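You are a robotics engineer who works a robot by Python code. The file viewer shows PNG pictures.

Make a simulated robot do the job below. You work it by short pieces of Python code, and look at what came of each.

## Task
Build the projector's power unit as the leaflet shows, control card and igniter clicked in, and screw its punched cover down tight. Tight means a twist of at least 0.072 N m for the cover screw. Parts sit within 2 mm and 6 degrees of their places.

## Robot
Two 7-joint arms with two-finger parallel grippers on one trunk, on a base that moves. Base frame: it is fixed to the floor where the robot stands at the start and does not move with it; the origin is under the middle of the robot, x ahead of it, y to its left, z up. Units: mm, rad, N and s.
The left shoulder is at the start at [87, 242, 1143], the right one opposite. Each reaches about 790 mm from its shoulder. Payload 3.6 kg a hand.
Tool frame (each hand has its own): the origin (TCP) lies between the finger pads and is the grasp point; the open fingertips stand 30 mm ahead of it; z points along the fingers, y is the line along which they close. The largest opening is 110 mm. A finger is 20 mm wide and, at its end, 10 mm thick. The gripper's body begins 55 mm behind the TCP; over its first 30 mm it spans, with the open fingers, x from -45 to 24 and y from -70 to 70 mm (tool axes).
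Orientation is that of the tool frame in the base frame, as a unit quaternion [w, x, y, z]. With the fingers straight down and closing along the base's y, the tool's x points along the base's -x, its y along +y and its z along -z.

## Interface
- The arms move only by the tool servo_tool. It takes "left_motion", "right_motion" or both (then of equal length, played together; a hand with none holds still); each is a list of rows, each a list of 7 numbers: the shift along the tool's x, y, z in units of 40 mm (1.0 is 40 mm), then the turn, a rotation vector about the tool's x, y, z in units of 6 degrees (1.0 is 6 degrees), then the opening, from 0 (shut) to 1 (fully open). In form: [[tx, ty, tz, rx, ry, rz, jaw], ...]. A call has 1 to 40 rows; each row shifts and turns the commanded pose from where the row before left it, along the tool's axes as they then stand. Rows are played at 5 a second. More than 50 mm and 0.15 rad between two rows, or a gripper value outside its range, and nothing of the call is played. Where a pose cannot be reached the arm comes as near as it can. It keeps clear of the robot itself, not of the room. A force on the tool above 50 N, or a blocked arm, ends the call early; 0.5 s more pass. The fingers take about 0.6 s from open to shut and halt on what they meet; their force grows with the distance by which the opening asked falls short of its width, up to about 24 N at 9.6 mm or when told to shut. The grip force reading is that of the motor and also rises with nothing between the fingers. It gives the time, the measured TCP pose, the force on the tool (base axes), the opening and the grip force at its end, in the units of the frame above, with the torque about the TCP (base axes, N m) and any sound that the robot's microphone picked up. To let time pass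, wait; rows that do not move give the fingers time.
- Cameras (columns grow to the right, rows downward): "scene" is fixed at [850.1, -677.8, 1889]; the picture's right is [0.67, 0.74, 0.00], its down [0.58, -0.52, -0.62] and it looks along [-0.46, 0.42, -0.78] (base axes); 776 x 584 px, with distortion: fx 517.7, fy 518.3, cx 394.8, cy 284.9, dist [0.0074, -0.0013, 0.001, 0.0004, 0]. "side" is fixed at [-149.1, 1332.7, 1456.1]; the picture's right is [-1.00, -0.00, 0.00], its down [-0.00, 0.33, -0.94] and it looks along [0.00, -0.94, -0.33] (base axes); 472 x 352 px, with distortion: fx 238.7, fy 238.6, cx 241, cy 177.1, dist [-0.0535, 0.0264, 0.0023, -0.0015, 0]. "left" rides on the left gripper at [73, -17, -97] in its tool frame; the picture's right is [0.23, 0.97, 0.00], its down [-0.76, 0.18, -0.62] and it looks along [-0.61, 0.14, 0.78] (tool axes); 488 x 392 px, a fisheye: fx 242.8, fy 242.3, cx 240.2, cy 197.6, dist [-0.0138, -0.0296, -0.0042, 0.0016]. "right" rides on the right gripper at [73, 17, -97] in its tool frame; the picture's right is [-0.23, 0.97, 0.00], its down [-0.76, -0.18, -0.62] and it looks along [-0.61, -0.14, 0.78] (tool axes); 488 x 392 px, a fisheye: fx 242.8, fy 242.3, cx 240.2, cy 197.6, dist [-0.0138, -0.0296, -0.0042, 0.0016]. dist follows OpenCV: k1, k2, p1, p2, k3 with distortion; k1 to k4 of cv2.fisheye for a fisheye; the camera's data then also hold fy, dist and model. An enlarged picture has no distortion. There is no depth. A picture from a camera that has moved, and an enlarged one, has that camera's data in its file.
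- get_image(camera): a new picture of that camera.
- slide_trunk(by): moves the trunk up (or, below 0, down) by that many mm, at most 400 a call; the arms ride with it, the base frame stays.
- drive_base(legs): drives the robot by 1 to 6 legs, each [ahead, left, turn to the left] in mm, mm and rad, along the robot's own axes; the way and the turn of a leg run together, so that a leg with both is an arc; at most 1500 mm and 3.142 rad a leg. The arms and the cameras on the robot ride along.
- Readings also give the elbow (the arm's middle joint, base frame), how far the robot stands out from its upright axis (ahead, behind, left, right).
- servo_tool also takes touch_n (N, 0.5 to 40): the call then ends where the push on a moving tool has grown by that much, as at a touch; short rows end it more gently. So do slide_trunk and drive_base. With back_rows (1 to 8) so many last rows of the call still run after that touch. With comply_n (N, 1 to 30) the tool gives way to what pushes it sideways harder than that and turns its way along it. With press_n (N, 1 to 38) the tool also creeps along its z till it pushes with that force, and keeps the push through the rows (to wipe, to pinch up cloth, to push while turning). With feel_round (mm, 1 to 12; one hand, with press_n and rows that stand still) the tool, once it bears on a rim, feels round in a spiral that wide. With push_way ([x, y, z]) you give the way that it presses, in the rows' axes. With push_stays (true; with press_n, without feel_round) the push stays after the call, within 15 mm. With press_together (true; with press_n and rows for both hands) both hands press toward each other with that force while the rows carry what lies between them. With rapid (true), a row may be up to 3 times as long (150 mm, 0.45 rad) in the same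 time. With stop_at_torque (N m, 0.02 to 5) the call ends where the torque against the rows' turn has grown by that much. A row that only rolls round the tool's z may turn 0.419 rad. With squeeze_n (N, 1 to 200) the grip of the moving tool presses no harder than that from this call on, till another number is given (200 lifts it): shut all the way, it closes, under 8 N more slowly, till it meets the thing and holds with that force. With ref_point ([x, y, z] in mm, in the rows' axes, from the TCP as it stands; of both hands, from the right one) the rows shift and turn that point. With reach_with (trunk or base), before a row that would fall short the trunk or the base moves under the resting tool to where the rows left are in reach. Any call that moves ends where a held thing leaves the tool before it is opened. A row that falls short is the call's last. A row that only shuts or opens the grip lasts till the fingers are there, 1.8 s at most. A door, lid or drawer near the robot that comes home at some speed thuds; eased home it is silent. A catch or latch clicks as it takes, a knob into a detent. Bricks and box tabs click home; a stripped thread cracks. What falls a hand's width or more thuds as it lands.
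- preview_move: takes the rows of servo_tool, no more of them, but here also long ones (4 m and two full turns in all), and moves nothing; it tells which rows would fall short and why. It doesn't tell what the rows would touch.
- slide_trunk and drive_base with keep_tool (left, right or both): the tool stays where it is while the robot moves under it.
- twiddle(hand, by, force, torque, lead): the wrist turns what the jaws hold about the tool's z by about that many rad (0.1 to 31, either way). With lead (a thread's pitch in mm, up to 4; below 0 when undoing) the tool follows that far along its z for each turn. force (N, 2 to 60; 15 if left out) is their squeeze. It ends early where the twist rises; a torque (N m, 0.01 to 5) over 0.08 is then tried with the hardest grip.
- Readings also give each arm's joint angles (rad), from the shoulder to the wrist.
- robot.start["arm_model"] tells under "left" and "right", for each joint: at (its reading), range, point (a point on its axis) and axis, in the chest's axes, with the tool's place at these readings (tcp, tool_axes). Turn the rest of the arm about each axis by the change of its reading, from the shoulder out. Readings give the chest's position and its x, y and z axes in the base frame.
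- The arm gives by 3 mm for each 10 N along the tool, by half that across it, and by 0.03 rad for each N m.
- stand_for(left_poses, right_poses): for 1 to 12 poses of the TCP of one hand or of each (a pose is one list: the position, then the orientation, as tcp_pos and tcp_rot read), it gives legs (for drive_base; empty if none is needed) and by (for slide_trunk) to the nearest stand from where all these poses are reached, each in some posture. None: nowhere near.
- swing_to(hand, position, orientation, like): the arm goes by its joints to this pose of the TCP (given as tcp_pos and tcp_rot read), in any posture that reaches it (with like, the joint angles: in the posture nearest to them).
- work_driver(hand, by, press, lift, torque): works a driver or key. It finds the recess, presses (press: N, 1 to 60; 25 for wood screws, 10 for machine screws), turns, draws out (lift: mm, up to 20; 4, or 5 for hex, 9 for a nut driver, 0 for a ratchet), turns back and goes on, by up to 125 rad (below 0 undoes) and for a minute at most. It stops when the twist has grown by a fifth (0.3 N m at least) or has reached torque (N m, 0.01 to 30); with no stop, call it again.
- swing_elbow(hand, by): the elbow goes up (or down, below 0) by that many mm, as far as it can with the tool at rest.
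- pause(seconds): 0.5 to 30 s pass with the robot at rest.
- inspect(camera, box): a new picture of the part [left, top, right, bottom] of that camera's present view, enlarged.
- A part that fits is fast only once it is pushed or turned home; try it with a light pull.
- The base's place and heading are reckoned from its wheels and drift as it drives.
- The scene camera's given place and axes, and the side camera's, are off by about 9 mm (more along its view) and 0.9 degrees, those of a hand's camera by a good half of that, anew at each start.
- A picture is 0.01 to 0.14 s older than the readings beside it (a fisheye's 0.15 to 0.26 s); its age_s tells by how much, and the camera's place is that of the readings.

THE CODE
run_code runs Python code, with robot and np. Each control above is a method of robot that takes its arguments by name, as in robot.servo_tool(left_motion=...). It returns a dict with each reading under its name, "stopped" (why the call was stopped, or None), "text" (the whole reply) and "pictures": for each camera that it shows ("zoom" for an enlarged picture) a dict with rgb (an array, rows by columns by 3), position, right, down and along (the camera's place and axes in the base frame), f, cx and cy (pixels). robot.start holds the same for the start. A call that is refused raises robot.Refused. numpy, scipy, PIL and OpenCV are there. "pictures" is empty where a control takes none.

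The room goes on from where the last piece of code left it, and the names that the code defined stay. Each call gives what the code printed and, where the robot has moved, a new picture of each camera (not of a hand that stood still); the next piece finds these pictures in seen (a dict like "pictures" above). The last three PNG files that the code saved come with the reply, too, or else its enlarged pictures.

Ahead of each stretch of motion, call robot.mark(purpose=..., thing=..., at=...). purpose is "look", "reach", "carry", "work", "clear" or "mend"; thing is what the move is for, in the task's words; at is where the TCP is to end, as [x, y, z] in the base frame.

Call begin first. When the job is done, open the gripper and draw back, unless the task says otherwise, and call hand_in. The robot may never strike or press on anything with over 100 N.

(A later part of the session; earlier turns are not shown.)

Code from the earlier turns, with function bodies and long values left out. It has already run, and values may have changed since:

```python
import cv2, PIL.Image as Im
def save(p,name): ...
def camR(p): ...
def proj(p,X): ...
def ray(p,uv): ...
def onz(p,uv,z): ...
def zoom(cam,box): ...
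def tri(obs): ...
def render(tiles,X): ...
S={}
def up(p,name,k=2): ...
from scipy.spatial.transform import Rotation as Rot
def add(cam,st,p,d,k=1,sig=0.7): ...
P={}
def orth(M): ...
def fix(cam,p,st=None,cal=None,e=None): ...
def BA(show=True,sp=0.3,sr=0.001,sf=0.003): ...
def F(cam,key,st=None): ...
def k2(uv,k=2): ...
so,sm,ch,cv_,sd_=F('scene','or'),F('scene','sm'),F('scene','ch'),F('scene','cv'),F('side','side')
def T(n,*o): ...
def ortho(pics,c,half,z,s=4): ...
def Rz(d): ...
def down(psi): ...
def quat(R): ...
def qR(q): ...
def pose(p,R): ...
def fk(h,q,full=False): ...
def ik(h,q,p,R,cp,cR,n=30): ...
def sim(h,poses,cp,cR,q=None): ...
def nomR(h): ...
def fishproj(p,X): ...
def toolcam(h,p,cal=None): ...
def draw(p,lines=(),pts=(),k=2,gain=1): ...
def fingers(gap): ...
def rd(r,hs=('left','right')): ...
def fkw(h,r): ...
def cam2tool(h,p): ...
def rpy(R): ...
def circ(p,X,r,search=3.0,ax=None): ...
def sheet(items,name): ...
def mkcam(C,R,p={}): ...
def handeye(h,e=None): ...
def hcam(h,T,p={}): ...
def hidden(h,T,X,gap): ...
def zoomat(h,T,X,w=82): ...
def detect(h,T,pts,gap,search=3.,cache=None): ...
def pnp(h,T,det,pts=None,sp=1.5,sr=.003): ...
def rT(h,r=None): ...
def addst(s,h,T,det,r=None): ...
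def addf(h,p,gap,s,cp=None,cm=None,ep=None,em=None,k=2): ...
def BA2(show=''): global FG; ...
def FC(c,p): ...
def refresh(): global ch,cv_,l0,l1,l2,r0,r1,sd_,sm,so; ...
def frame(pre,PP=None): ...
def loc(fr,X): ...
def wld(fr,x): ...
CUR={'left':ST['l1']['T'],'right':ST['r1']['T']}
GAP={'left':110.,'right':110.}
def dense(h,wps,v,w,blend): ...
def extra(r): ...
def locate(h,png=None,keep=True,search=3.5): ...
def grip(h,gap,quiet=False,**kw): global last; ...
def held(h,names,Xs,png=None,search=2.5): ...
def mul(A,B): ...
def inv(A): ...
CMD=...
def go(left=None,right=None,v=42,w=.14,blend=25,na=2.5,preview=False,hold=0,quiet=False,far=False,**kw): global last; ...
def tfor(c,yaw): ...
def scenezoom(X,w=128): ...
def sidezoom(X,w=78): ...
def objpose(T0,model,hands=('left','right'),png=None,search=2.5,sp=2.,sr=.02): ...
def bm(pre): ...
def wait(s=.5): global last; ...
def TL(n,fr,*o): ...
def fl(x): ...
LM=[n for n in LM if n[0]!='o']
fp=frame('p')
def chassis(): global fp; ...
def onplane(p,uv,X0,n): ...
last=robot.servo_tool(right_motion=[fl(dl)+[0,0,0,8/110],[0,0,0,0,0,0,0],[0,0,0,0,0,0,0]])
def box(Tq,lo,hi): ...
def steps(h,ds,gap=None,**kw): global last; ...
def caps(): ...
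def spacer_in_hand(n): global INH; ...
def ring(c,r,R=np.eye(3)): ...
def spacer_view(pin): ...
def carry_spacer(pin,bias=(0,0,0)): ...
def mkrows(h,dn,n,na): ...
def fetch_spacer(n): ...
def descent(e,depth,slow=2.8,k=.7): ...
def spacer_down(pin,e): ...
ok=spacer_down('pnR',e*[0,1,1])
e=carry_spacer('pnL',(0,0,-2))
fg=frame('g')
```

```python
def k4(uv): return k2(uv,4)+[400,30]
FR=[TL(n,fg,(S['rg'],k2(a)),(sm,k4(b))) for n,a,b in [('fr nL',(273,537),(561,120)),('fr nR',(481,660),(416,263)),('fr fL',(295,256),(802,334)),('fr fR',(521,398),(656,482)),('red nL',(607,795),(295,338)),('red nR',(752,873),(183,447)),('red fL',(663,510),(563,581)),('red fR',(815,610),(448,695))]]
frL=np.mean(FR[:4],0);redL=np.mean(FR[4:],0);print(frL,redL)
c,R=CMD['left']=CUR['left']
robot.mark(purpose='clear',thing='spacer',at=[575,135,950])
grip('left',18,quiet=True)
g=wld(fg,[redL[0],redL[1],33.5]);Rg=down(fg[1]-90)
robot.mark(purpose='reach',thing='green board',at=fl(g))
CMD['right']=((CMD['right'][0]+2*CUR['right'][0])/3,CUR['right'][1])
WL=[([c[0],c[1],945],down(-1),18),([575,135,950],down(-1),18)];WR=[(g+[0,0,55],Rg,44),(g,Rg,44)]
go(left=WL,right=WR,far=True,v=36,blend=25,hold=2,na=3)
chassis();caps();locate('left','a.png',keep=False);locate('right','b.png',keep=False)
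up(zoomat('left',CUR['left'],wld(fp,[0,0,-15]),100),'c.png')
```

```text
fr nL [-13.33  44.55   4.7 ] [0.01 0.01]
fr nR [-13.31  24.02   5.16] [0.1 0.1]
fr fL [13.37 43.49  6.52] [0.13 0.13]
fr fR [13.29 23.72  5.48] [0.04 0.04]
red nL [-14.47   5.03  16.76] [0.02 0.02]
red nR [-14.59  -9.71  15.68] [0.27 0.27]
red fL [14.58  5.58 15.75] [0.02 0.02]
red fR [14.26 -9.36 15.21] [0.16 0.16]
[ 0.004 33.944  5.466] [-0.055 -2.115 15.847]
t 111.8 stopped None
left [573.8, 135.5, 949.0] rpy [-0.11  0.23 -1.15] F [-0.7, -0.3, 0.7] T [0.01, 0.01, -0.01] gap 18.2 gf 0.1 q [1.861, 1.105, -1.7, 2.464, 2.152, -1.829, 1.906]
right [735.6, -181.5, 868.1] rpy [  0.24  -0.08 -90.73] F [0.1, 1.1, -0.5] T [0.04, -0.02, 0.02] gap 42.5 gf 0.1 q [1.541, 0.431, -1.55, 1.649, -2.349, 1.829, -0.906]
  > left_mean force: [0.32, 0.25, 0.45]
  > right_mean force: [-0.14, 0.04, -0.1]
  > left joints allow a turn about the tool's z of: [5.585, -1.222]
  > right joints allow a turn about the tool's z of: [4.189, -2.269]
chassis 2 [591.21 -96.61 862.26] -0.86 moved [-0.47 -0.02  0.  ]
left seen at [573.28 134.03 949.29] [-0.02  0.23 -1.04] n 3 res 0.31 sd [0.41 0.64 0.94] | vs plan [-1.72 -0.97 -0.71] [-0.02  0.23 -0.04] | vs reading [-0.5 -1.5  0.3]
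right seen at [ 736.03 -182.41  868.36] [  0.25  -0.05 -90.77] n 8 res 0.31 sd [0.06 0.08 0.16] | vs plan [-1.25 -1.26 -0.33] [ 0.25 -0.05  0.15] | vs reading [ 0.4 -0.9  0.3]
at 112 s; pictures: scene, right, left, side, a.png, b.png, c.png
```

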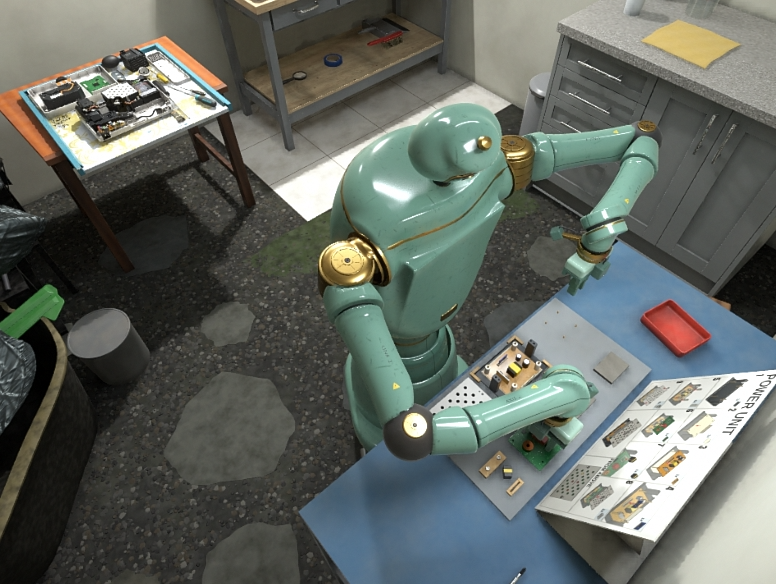

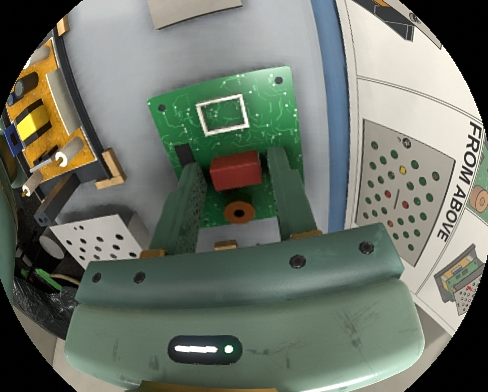

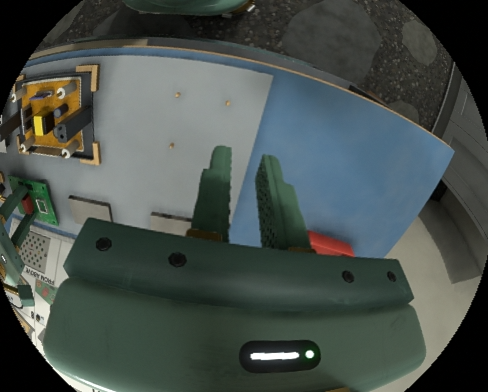

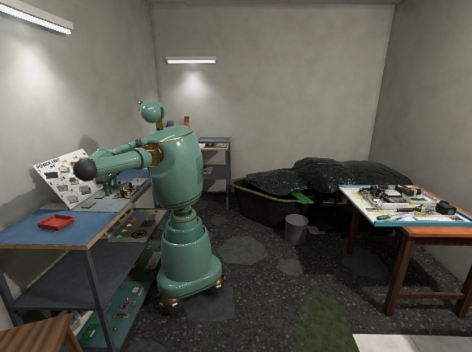

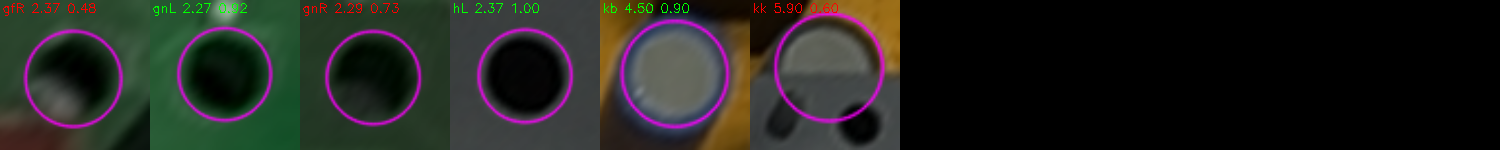

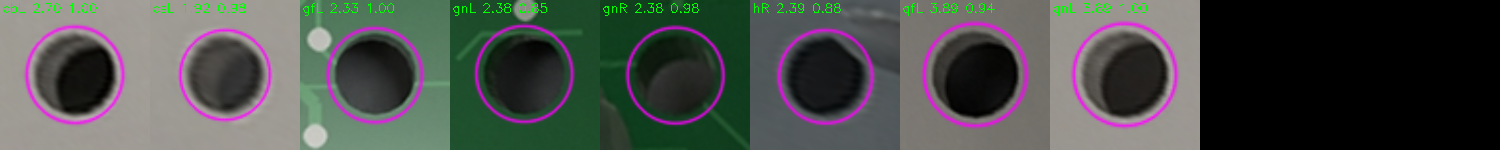

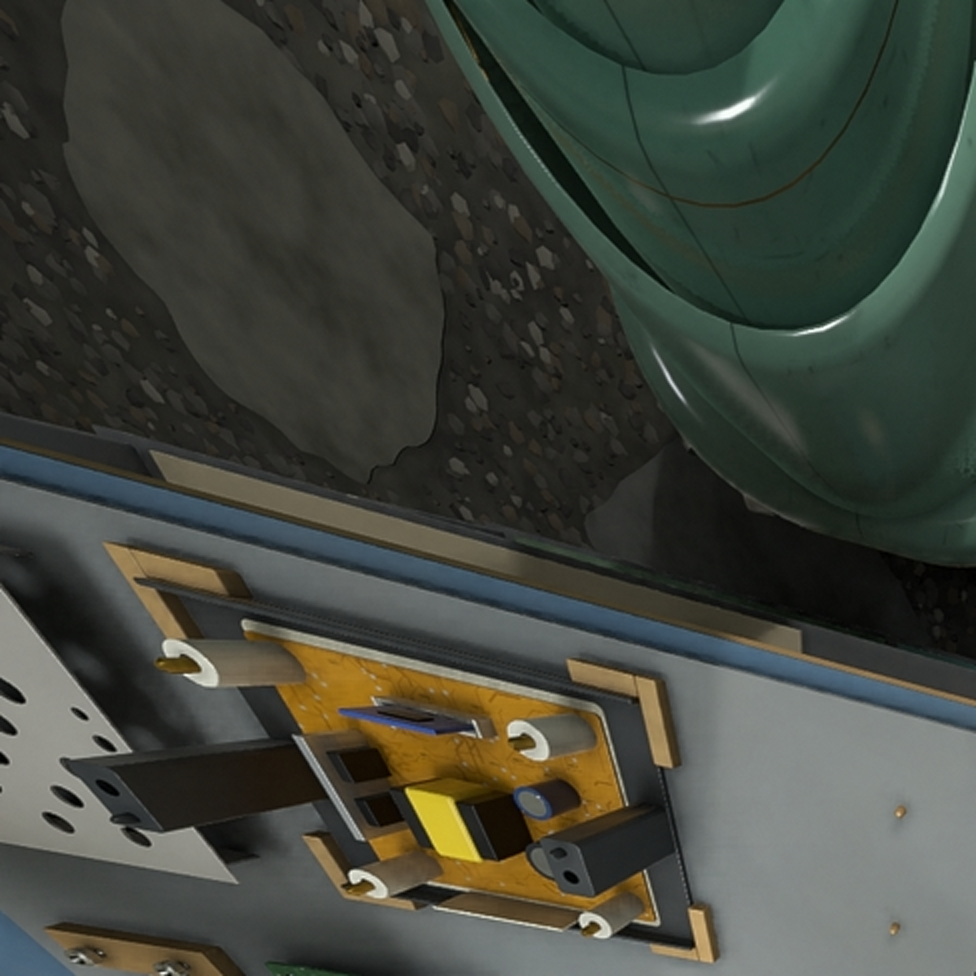

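```python
def close_with(h,d):
    global last
    c,R=CUR[h];d=np.array(d,float)
    last=robot.servo_tool(**{h+'_motion':[fl(R.T@d/40)+[0,0,0,GAP[h]/110],[0,0,0,0,0,0,0],[0,0,0,0,0,0,0],[0,0,0,0,0,0,0]]});GAP[h]=0;rd(last,(h,));extra(last)
    CMD[h]=(CMD[h][0]+d,CMD[h][1]);CUR[h]=(c+d,R)
close_with('right',[1.0,.6,0])
LM=[n for n in LM if n[0]!='g']
locate('right',keep=False)
To=objpose((fg[0],Rz(fg[1])),bm('g'),hands=('right',),sp=.7,sr=.004)
INH=mul(inv(CUR['right']),To);print(INH)
assert 27<last['right_finger_gap']<31
tg=tfor(wld(fp,[0,0,5.5]),fp[1]);print(tg[0],rpy(tg[1]))
robot.mark(purpose='carry',thing='green board',at=fl(tg[0]-[0,0,11]))
CMD['right']=((CMD['right'][0]+CUR['right'][0])/2,CMD['right'][1]);c=CMD['right'][0]
go(right=[([c[0],c[1],940],None),([tg[0][0],tg[0][1],948],tg[1]),(tg[0],tg[1])],far=True,v=30,blend=22,na=3.5,hold=3)
LM=[n for n in LM if n[0]!='k']
locate('right','b.png',keep=False)
To=objpose(mul(CUR['right'],INH),bm('g'),hands=('right',),png='a.png',sp=1,sr=.004)
d=held('left',list(bm('g')),[To[0]+To[1]@np.array(x) for x in bm('g').values()],'c.png')
```

```text
t 112.9 stopped None
right [736.3, -180.4, 867.8] rpy [  0.16  -0.   -90.81] F [0.2, -0.1, -0.7] T [-0.01, 0.02, 0.01] gap 29.1 gf 23.3 q [1.534, 0.424, -1.532, 1.644, -2.367, 1.85, -0.918]
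  > left_mean force: [0.01, -0.03, 0.31]
  > right_mean force: [0.13, 0.07, 0.16]
  > right joints allow a turn about the tool's z of: [4.189, -2.269]
right seen at [ 737.13 -180.71  868.25] [  0.22   0.04 -90.73] n 5 res 0.19 sd [0.27 0.25 0.29] | vs plan [ 0.09  1.1  -0.1 ] [-0.03  0.1   0.05] | vs reading [ 0.8 -0.3  0.5]
object in chassis frame [147.07 -79.85 -26.93] [-0.08  0.02  0.03] n 3 res 0.32 sd [0.07 0.07 0.22] [0.19 0.22 0.07]
(array([ 1.929, -0.051, 32.926]), array([[-0.002,  1.   ,  0.005],
       [ 1.   ,  0.002, -0.   ],
       [-0.   ,  0.005, -1.   ]]))
[591.253 -98.716 900.676] [  0.31   0.02 -90.76]
t 116.6 stopped None
right [591.2, -99.8, 900.9] rpy [  0.16  -0.   -90.81] F [0.2, 0.8, -0.4] T [0.01, 0.0, 0.03] gap 29.1 gf 24.0 q [1.538, 0.243, -1.541, 2.039, -2.443, 2.012, -0.433]
  > left_mean force: [0.06, -0.29, 0.23]
  > right_mean force: [0.01, -0.16, -0.82]
  > right joints allow a turn about the tool's z of: [3.665, -2.793]
right seen at [590.89 -99.4  900.92] [  0.16   0.   -90.81] n 1 res 0.01 sd [0.34 0.16 1.47] | vs plan [-0.37 -0.68  0.24] [-0.14 -0.02 -0.05] | vs reading [-0.3  0.4  0. ]
object in chassis frame [-0.34 -0.92  5.41] [-0.15 -0.01 -0.05] n 2 res 0.14 sd [0.19 0.16 0.32] [0.23 0.23 0.22]
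gnL False [555.93 -49.52 867.54] [-0.68  0.46  0.  ] r 2.31
gfL False [625.83 -50.65 867.55] [-0.77  0.44  0.  ] r 2.37
gfR False [ 626.45 -133.29  867.78] [1.17 0.79 0.  ] r 2.10
at 117 s; pictures: scene, right, side, b.png, a.png, c.png
```

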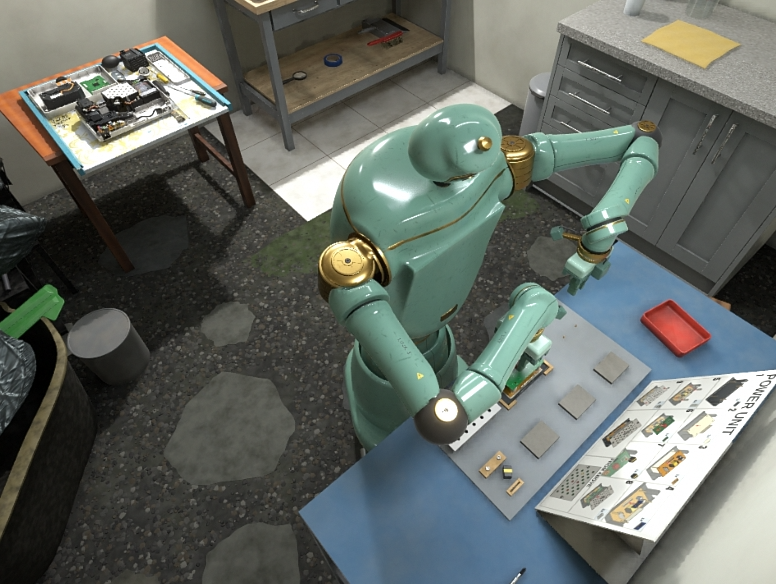

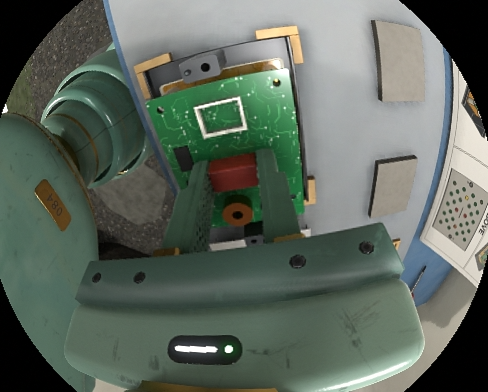

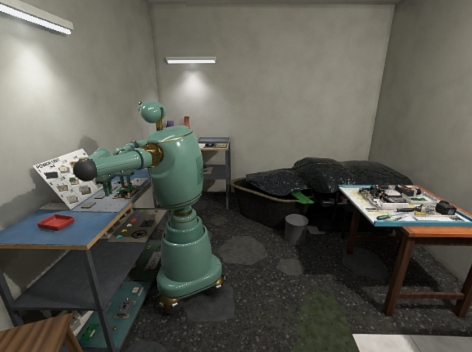

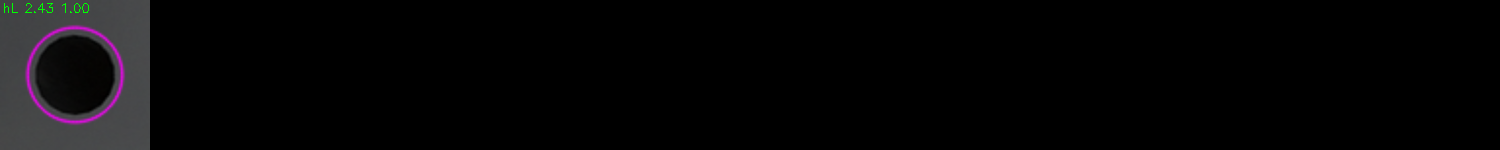

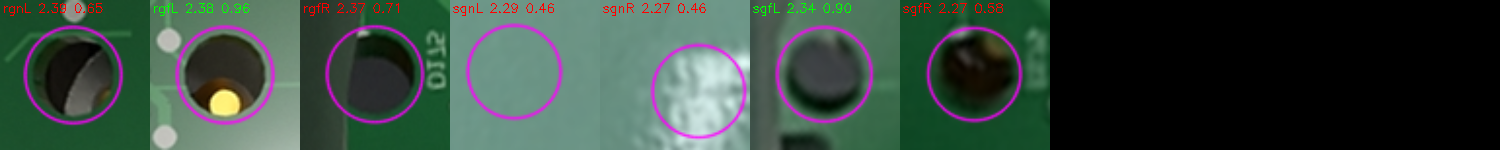

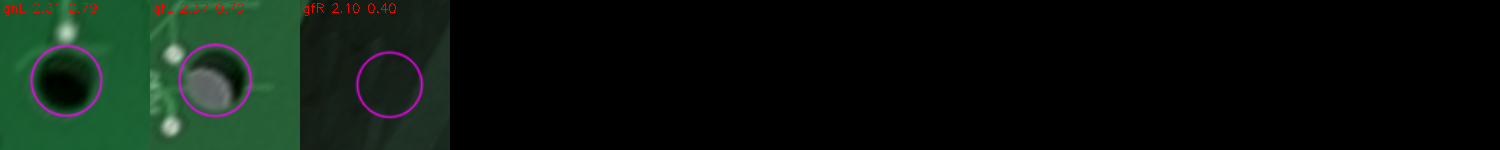

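```python
steps('right',[[.25,.3,-.5],[.25,.3,-.7]]+[[0,0,-.8]]*13,touch_n=6)
wait();extra(last);locate('right',keep=False)
To=objpose(mul(CUR['right'],INH),bm('g'),hands=('right',),png='a.png',sp=1,sr=.004)
up(zoomat('left',CUR['left'],wld(fp,[0,10,-5]),64),'c.png')
```

```text
t 119.9 stopped None
right [591.1, -98.6, 889.1] rpy [  0.16  -0.   -90.73] F [0.5, -0.1, 0.6] T [-0.03, 0.07, 0.0] gap 29.1 gf 24.5 q [1.508, 0.243, -1.548, 2.026, -2.475, 2.009, -0.445]
  > right joints allow a turn about the tool's z of: [3.665, -2.793]
  > left_mean force: [-0.07, 0.22, -0.5]
  > right_mean force: [0.5, 0.52, 1.79]
right seen at [591.46 -98.74 889.02] [  0.16  -0.   -90.82] n 1 res 0.01 sd [0.35 0.17 1.47] | vs plan [ 0.07  0.06 -0.3 ] [-0.   -0.   -0.01] | vs reading [ 0.5 -0.  -0.1]
code20:23: RuntimeWarning: Mean of empty slice.
  print('object in chassis frame',loc(fp,T_[0]).round(2),np.degrees(Rot.from_matrix(Rz(-fp[1])@T_[1]).as_rotvec()).round(2),'n',len(ob),'res %.2f'%np.sqrt((o.fun[:-6]**2).mean()),'sd',sd[:3].round(2),np.degrees(sd[3:]).round(2))
numpy/_core/_methods.py:144: RuntimeWarning: invalid value encountered in scalar divide
  ret = ret.dtype.type(ret / rcount)
object in chassis frame [ 0.22 -0.1  -6.16] [-0.14 -0.03 -0.06] n 0 res nan sd [1. 1. 1.] [0.23 0.23 0.23]
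at 120 s; pictures: scene, right, side, a.png, c.png
```

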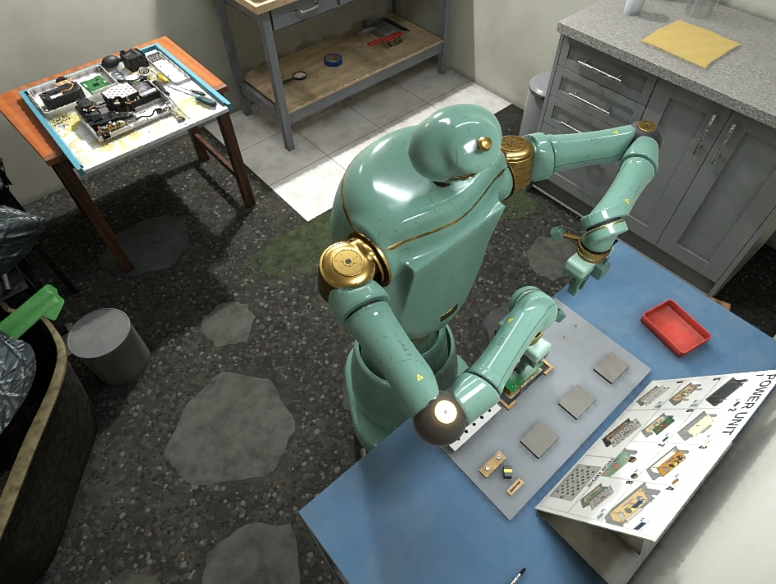

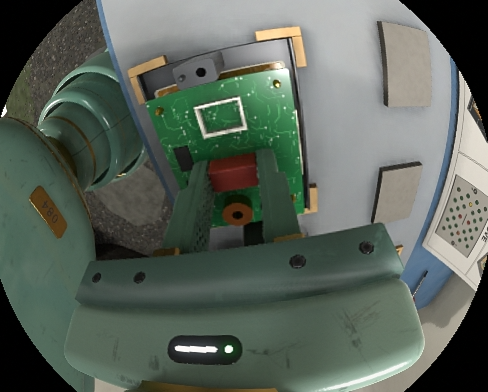

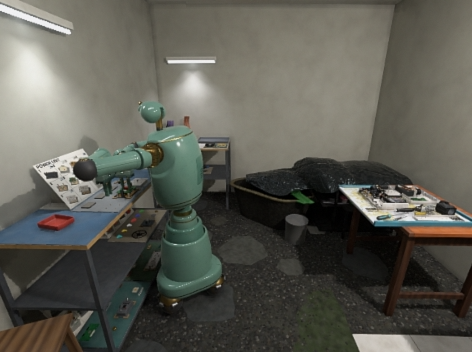

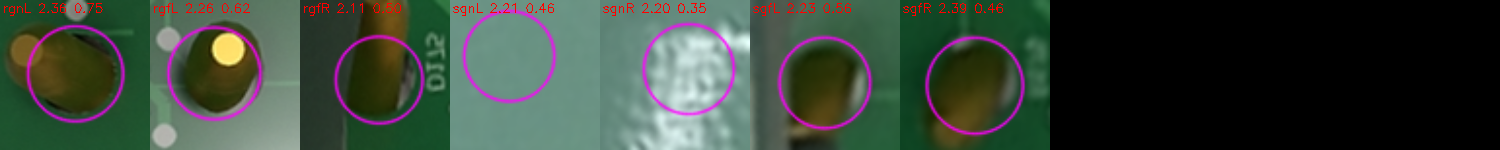

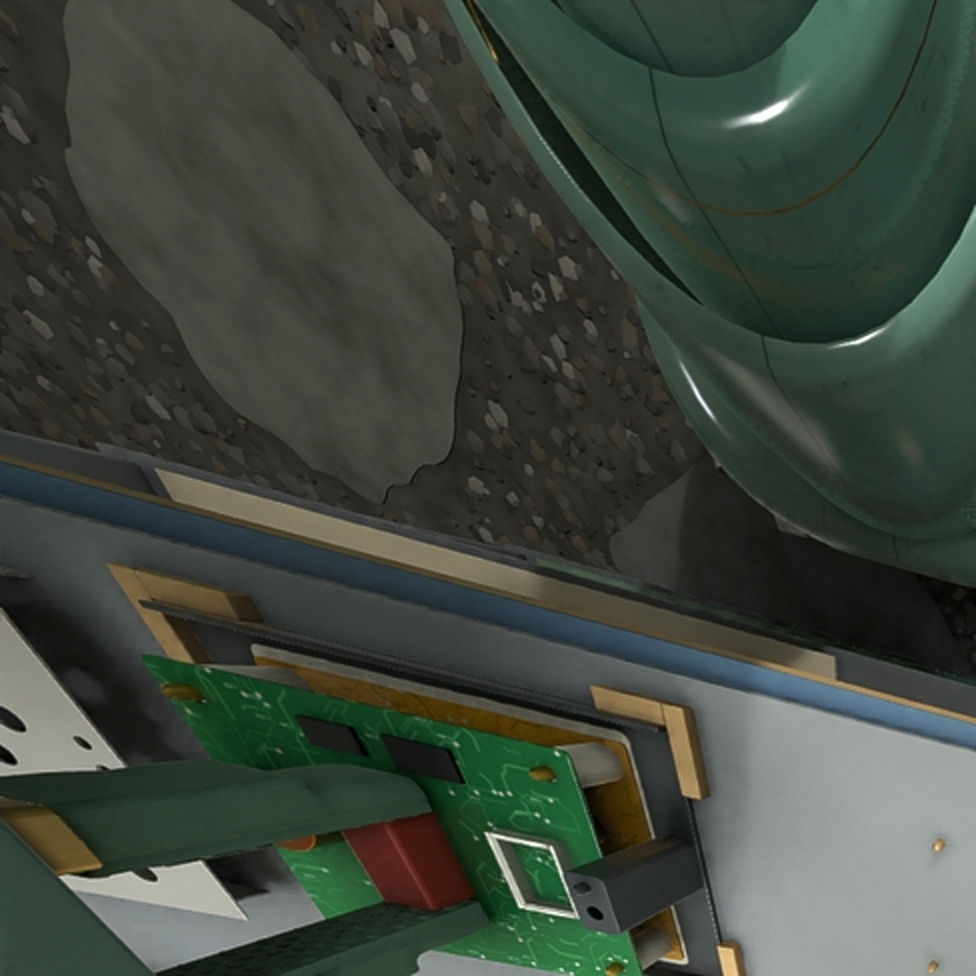

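```python
C4=onz(sm,[(264.5,336),(312.5,337.5),(317,402),(270,400.5)],843.7);ig=C4.mean(0)
a=(C4[2]+C4[3]-C4[0]-C4[1])/2;b=(C4[1]+C4[2]-C4[0]-C4[3])/2;igy=(np.degrees(np.arctan2(a[1],a[0]))*2+np.degrees(np.arctan2(b[1],b[0]))-90)/3;print(ig,igy,np.linalg.norm(a),np.linalg.norm(b))
c,R=CMD['right']=(CUR['right'][0]-[0,0,.4],CUR['right'][1])
robot.mark(purpose='clear',thing='green board',at=fl(c+[0,0,45]))
grip('right',40,quiet=True)
g=ig+[0,0,20.3];Rg=down(igy)
robot.mark(purpose='reach',thing='igniter',at=fl(g))
go(right=[([c[0],c[1],940],R,40),(g+[0,0,60],Rg,28),(g,Rg,28)],far=True,v=36,blend=25,hold=2,na=3)
chassis();locate('right','b.png',keep=False)
S['sg']=scenezoom(wld(fp,[0,15,0]),64);up(S['sg'],'c.png',1.5)
save(draw(zoomat('right',CUR['right'],ig-[0,0,5]),box((ig,Rz(igy)),(-11,-8,-18),(11,8,0)),gain=1.4),'a.png')
```

```text
[ 736.641 -285.298  843.7  ] -44.99127267709747 21.37995866880842 15.758790012847346
t 124.4 stopped None
right [737.6, -285.1, 864.9] rpy [  0.32  -0.13 -44.77] F [-0.7, 0.2, 0.0] T [0.01, 0.01, 0.01] gap 28.5 gf 0.1 q [1.632, 0.709, -1.681, 1.765, -2.21, 1.674, -1.787]
  > left_mean force: [-0.15, 0.04, -0.01]
  > right_mean force: [0.08, -0.56, 0.09]
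  > right joints allow a turn about the tool's z of: [5.236, -1.396]
chassis 2 [591.21 -96.67 862.26] -0.86 moved [-0.47 -0.07  0.  ]
right seen at [ 737.31 -284.57  864.76] [  0.32  -0.13 -44.79] n 3 res 0.03 sd [0.46 0.69 0.76] | vs plan [0.67 0.73 0.76] [ 0.32 -0.13  0.2 ] | vs reading [-0.3  0.5 -0.1]
at 124 s; pictures: scene, right, side, b.png, c.png, a.png
```

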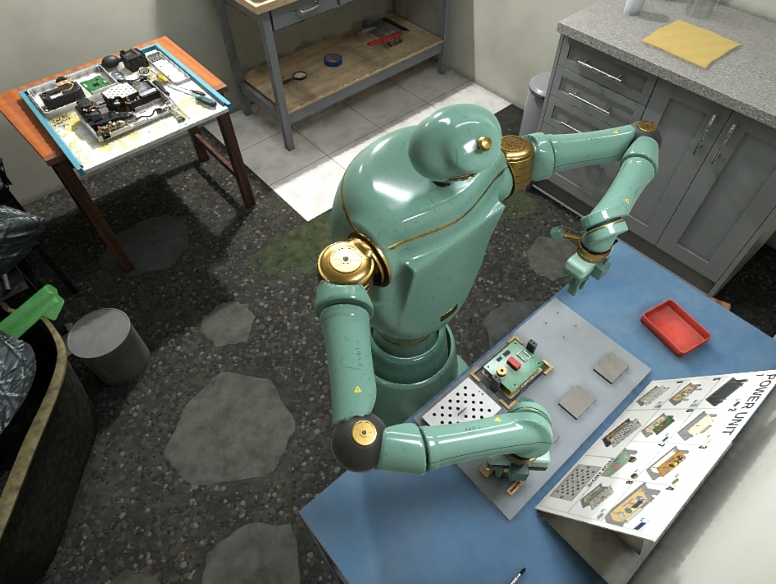

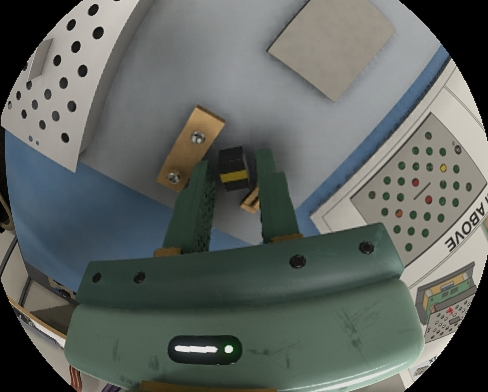

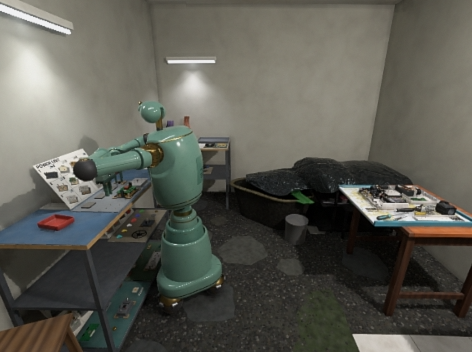

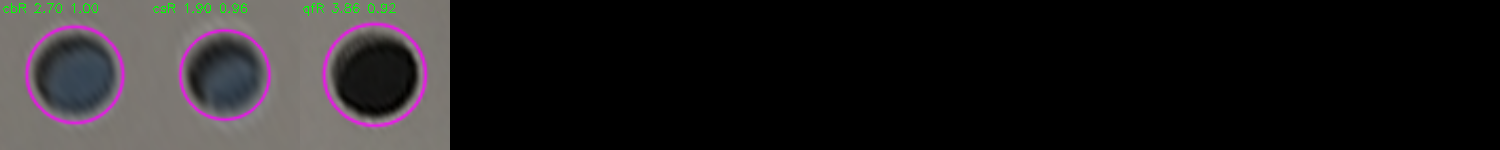

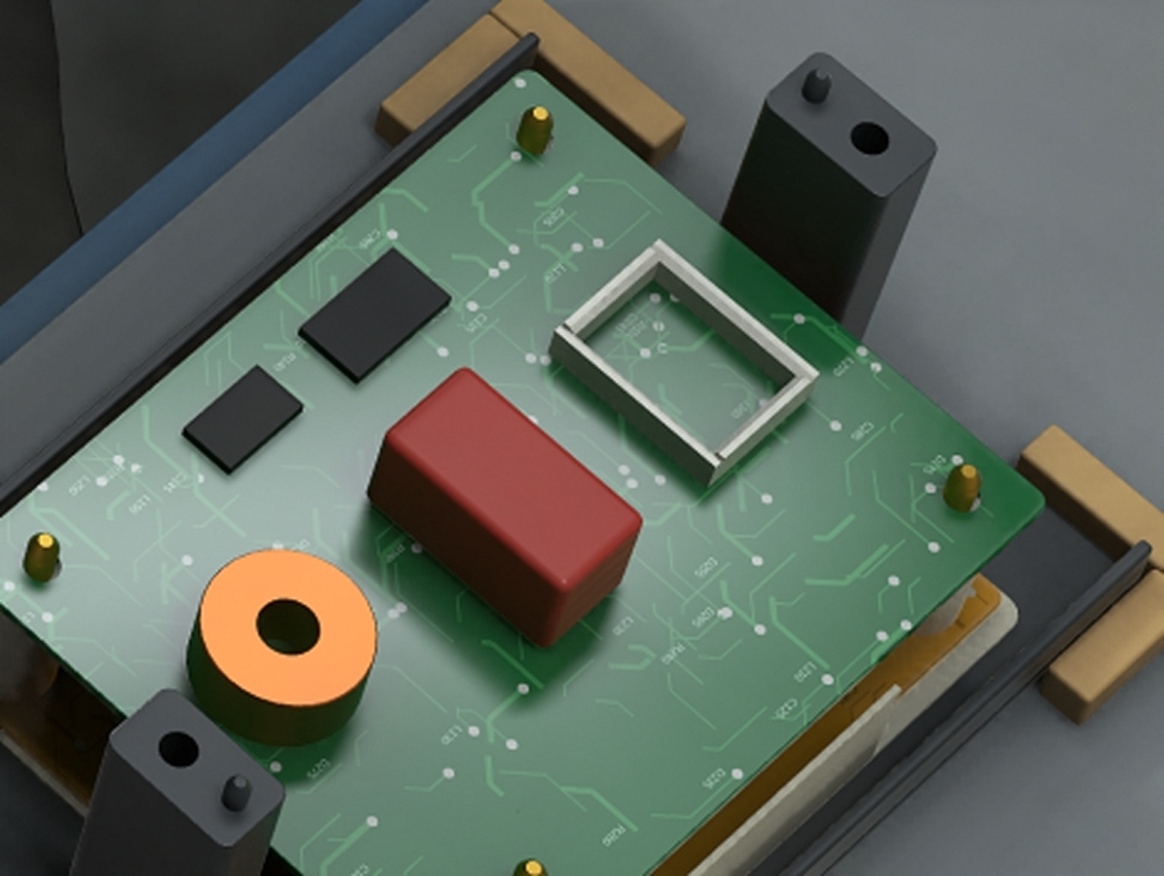

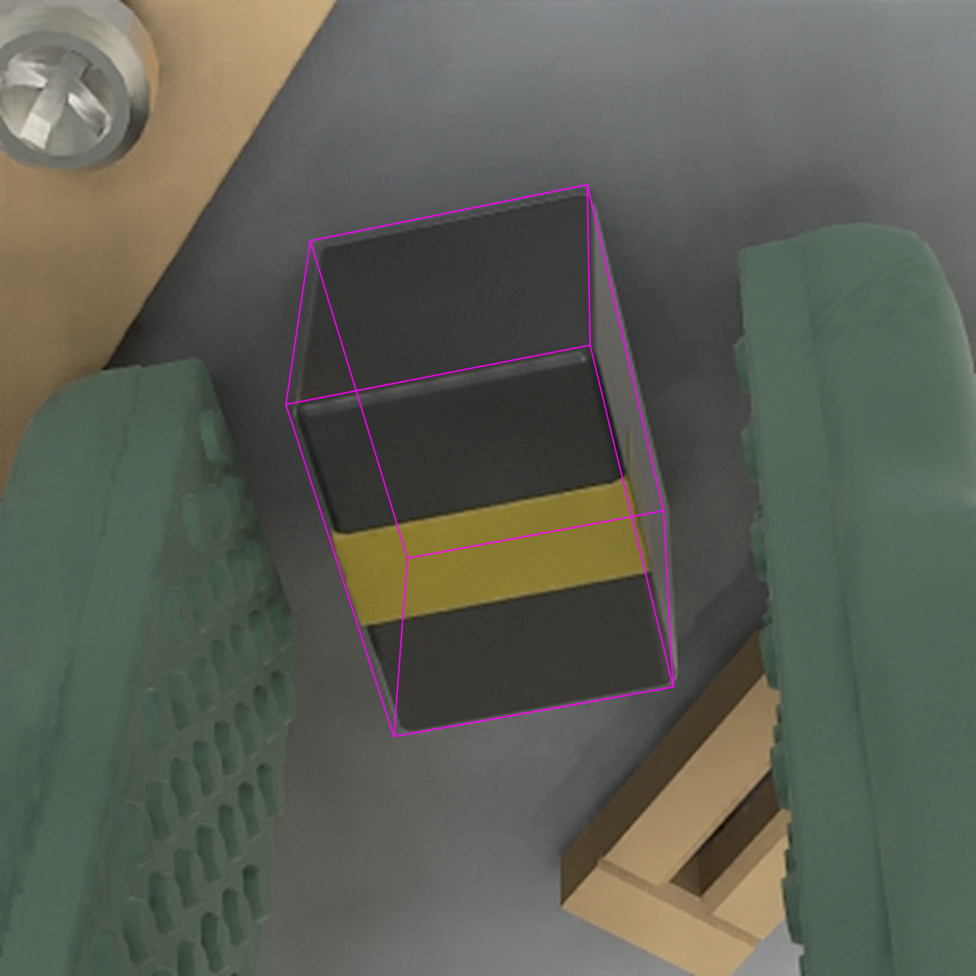

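```python
F4=onz(S['sg'],k2([(659,239),(555,331),(819,376),(716,469)],1.5),861.55);frc=F4.mean(0);a=F4[2]+F4[3]-F4[0]-F4[1];print(loc(fp,F4),loc(fp,frc),np.degrees(np.arctan2(a[1],a[0])))
S['w1']=zoomat('right',CUR['right'],(P['wL']+P['wR'])/2,76)
close_with('right',[-.4,-.4,0]);locate('right',keep=False)
x=mul(inv(CUR['right']),(ig+[.1,-.1,-18],Rz(rpy(CUR['right'][1])[2])));INH=(x[0]*[1,0,1],x[1]);print(INH)
Tc=mul(CUR['right'],INH);save(draw(zoomat('right',CUR['right'],ig-[0,0,5]),box(Tc,(-11,-8,0),(11,8,18)),gain=1.4),'c.png')
assert 13<last['right_finger_gap']<17
tg=tfor(frc+[0,0,3.5],fp[1]);print(tg[0],rpy(tg[1]))
robot.mark(purpose='carry',thing='igniter',at=fl(tg[0]-[0,0,8]))
c=CMD['right'][0]
go(right=[([c[0],c[1],930],None),([tg[0][0],tg[0][1],950],tg[1]),(tg[0],tg[1])],far=True,v=34,blend=22,na=3.5,hold=3)
locate('right','b.png',keep=False)
def ign_view():
    Tc=mul(CUR['right'],INH);e=Tc[0]-frc;print('igniter foot - frame top',e.round(2),np.degrees(Rot.from_matrix(Rz(-fp[1])@Tc[1]).as_rotvec()).round(2))
    L=box(Tc,(-11,-8,0),(11,8,18))+box((frc,Rz(fp[1])),(-13.3,-10.2,0),(13.3,10.2,0))
    save(np.hstack([draw(zoomat('right',CUR['right'],frc+[0,0,5]),L,gain=1.4),draw(zoomat('left',CUR['left'],frc+[0,0,5],40),L,gain=1.4)]),'a.png');return e
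e=ign_view()
```

```text
[[-12.671  44.543  -0.711]
 [-12.613  24.227  -0.711]
 [ 13.777  44.118  -0.711]
 [ 13.832  23.998  -0.711]] [ 0.581 34.222 -0.711] -1.5690464043556145
t 125.5 stopped None
right [736.4, -285.5, 863.1] rpy [  0.26   0.02 -44.92] F [0.8, -0.2, -0.3] T [0.01, -0.02, 0.01] gap 15.1 gf 23.6 q [1.63, 0.71, -1.681, 1.765, -2.21, 1.674, -1.787]
  > left_mean force: [-0.1, -0.06, -0.09]
  > right_mean force: [-0.19, 0.26, -0.01]
  > right joints allow a turn about the tool's z of: [5.236, -1.396]
right seen at [ 736.91 -285.99  863.6 ] [  0.25   0.04 -44.91] n 3 res 0.08 sd [0.46 0.69 0.76] | vs plan [-0.01 -1.02 -1.16] [-0.07  0.17 -0.12] | vs reading [ 0.5 -0.5  0.5]
(array([ 0.404,  0.   , 37.907]), array([[-1.   , -0.   ,  0.004],
       [-0.   ,  1.   ,  0.003],
       [-0.004,  0.003, -1.   ]]))
[592.842 -62.561 902.955] [ 0.15  0.2  -0.86]
t 129.6 stopped None
right [592.9, -63.1, 902.9] rpy [ 0.11 -0.12 -0.8 ] F [-0.2, 0.7, -0.2] T [-0.01, -0.04, -0.02] gap 15.1 gf 23.9 q [1.71, 0.119, -1.689, 1.929, -2.21, 1.768, -1.852]
  > left_mean force: [0.36, -0.02, -0.01]
  > right_mean force: [-0.14, 0.0, 0.1]
  > right joints allow a turn about the tool's z of: [5.236, -1.222]
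right seen at [592.3  -63.04 902.34] [ 0.2  -0.14 -0.75] n 10 res 0.24 sd [0.12 0.08 0.16] | vs plan [-0.54 -0.47 -0.62] [ 0.06 -0.34  0.11] | vs reading [-0.6  0.1 -0.6]
igniter foot - frame top [-0.31 -0.44  2.88] [ 0.06 -0.34  0.11]
at 130 s; pictures: scene, right, side, c.png, b.png, a.png
```

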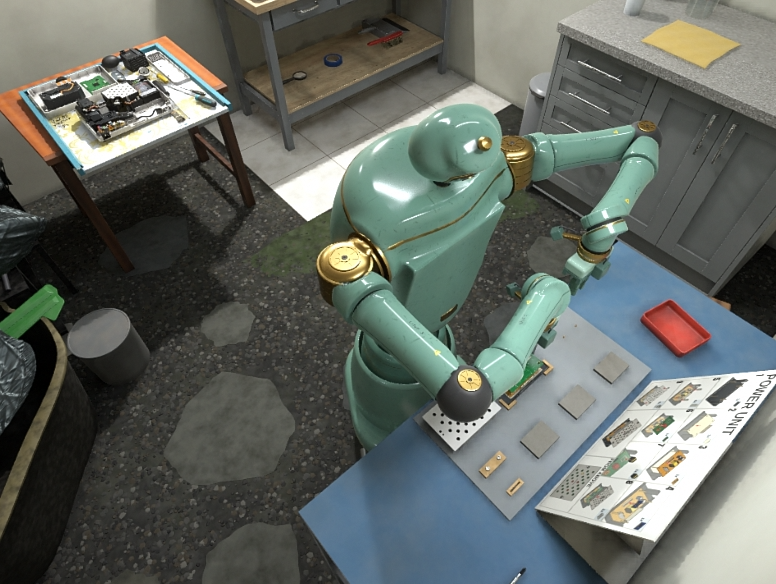

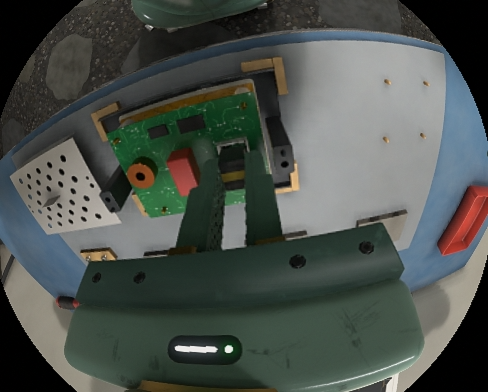

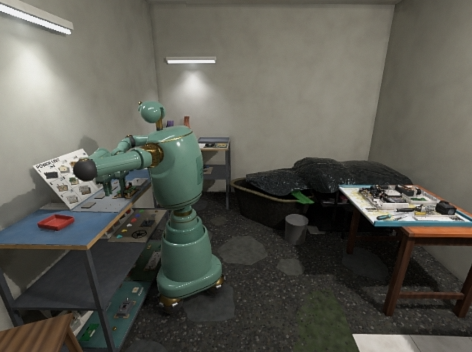

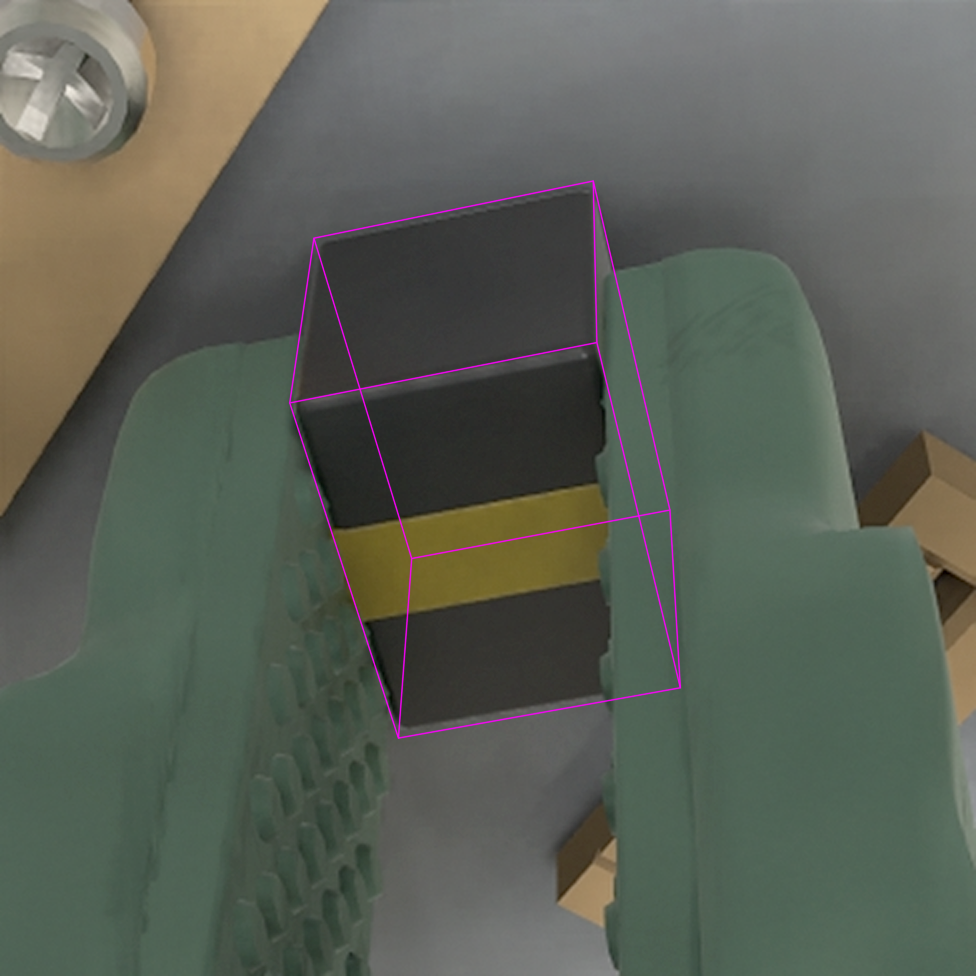

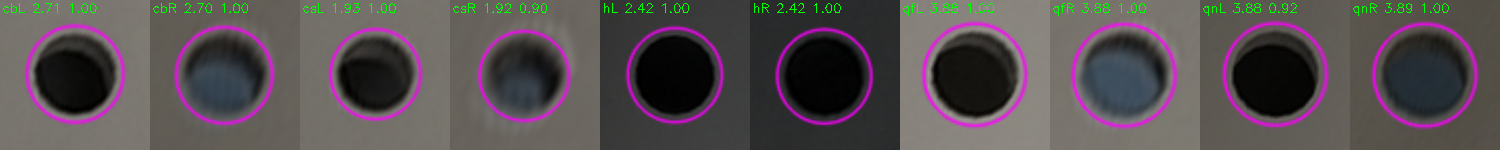

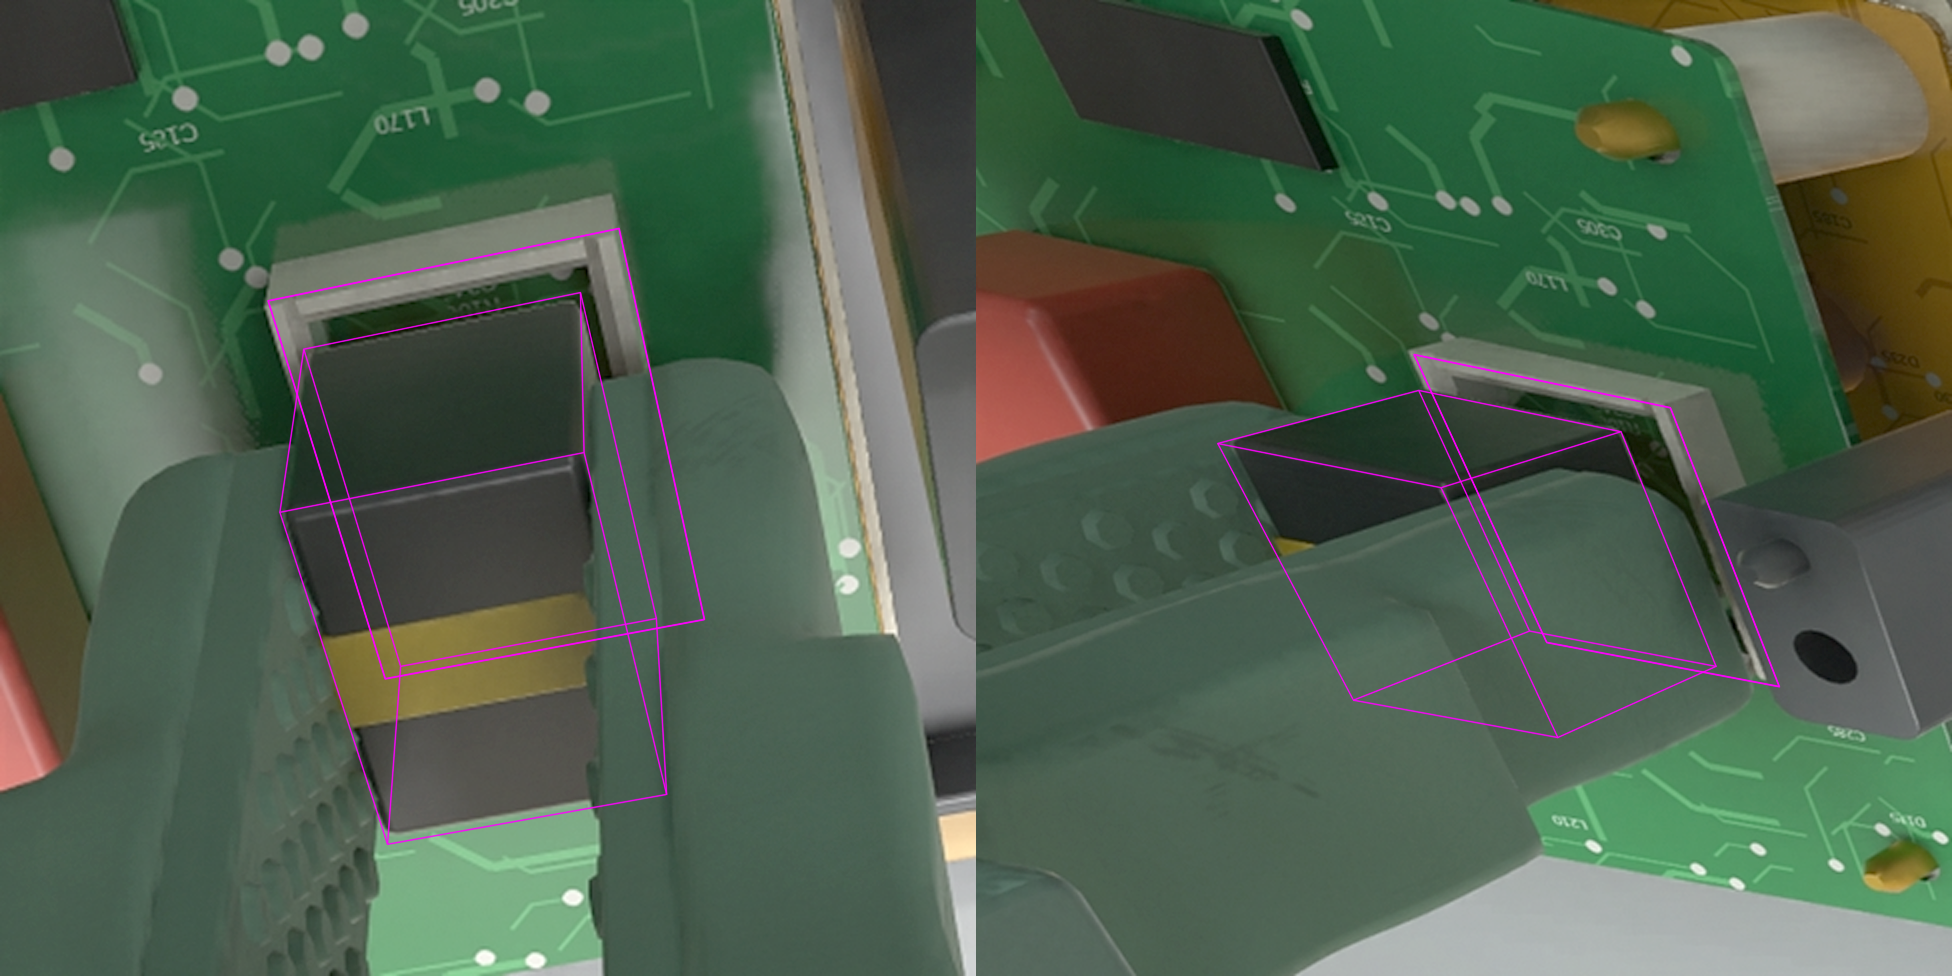

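```python
robot.mark(purpose='work',thing='igniter',at=fl(CUR['right'][0]-[0,0,8.2]))
steps('right',[[.05,.18,-.5],[.05,.18,-.7]]+[[0,0,-.82]]*10,touch_n=9)
wait();extra(last);locate('right',keep=False);e=ign_view()
```

```text
t 132.2 stopped None
right [591.8, -62.4, 894.4] rpy [-0.   0.  -0.8] F [0.6, -3.2, 4.5] T [-0.2, 0.08, 0.02] gap 15.1 gf 24.1 q [1.7, 0.112, -1.703, 1.915, -2.217, 1.758, -1.85]
  > right joints allow a turn about the tool's z of: [5.236, -1.222]
  > heard: snap
  > left_mean force: [0.16, 0.04, 0.24]
  > right_mean force: [0.58, -3.0, 4.95]
right seen at [592.45 -62.13 894.85] [-0.03 -0.03 -0.76] n 9 res 0.53 sd [0.13 0.08 0.17] | vs plan [0.05 0.54 1.91] [-0.23  0.11 -0.01] | vs reading [0.7 0.3 0.4]
igniter foot - frame top [-0.24  0.31 -4.61] [-0.17 -0.23  0.1 ]
at 133 s; pictures: scene, right, side, a.png
```

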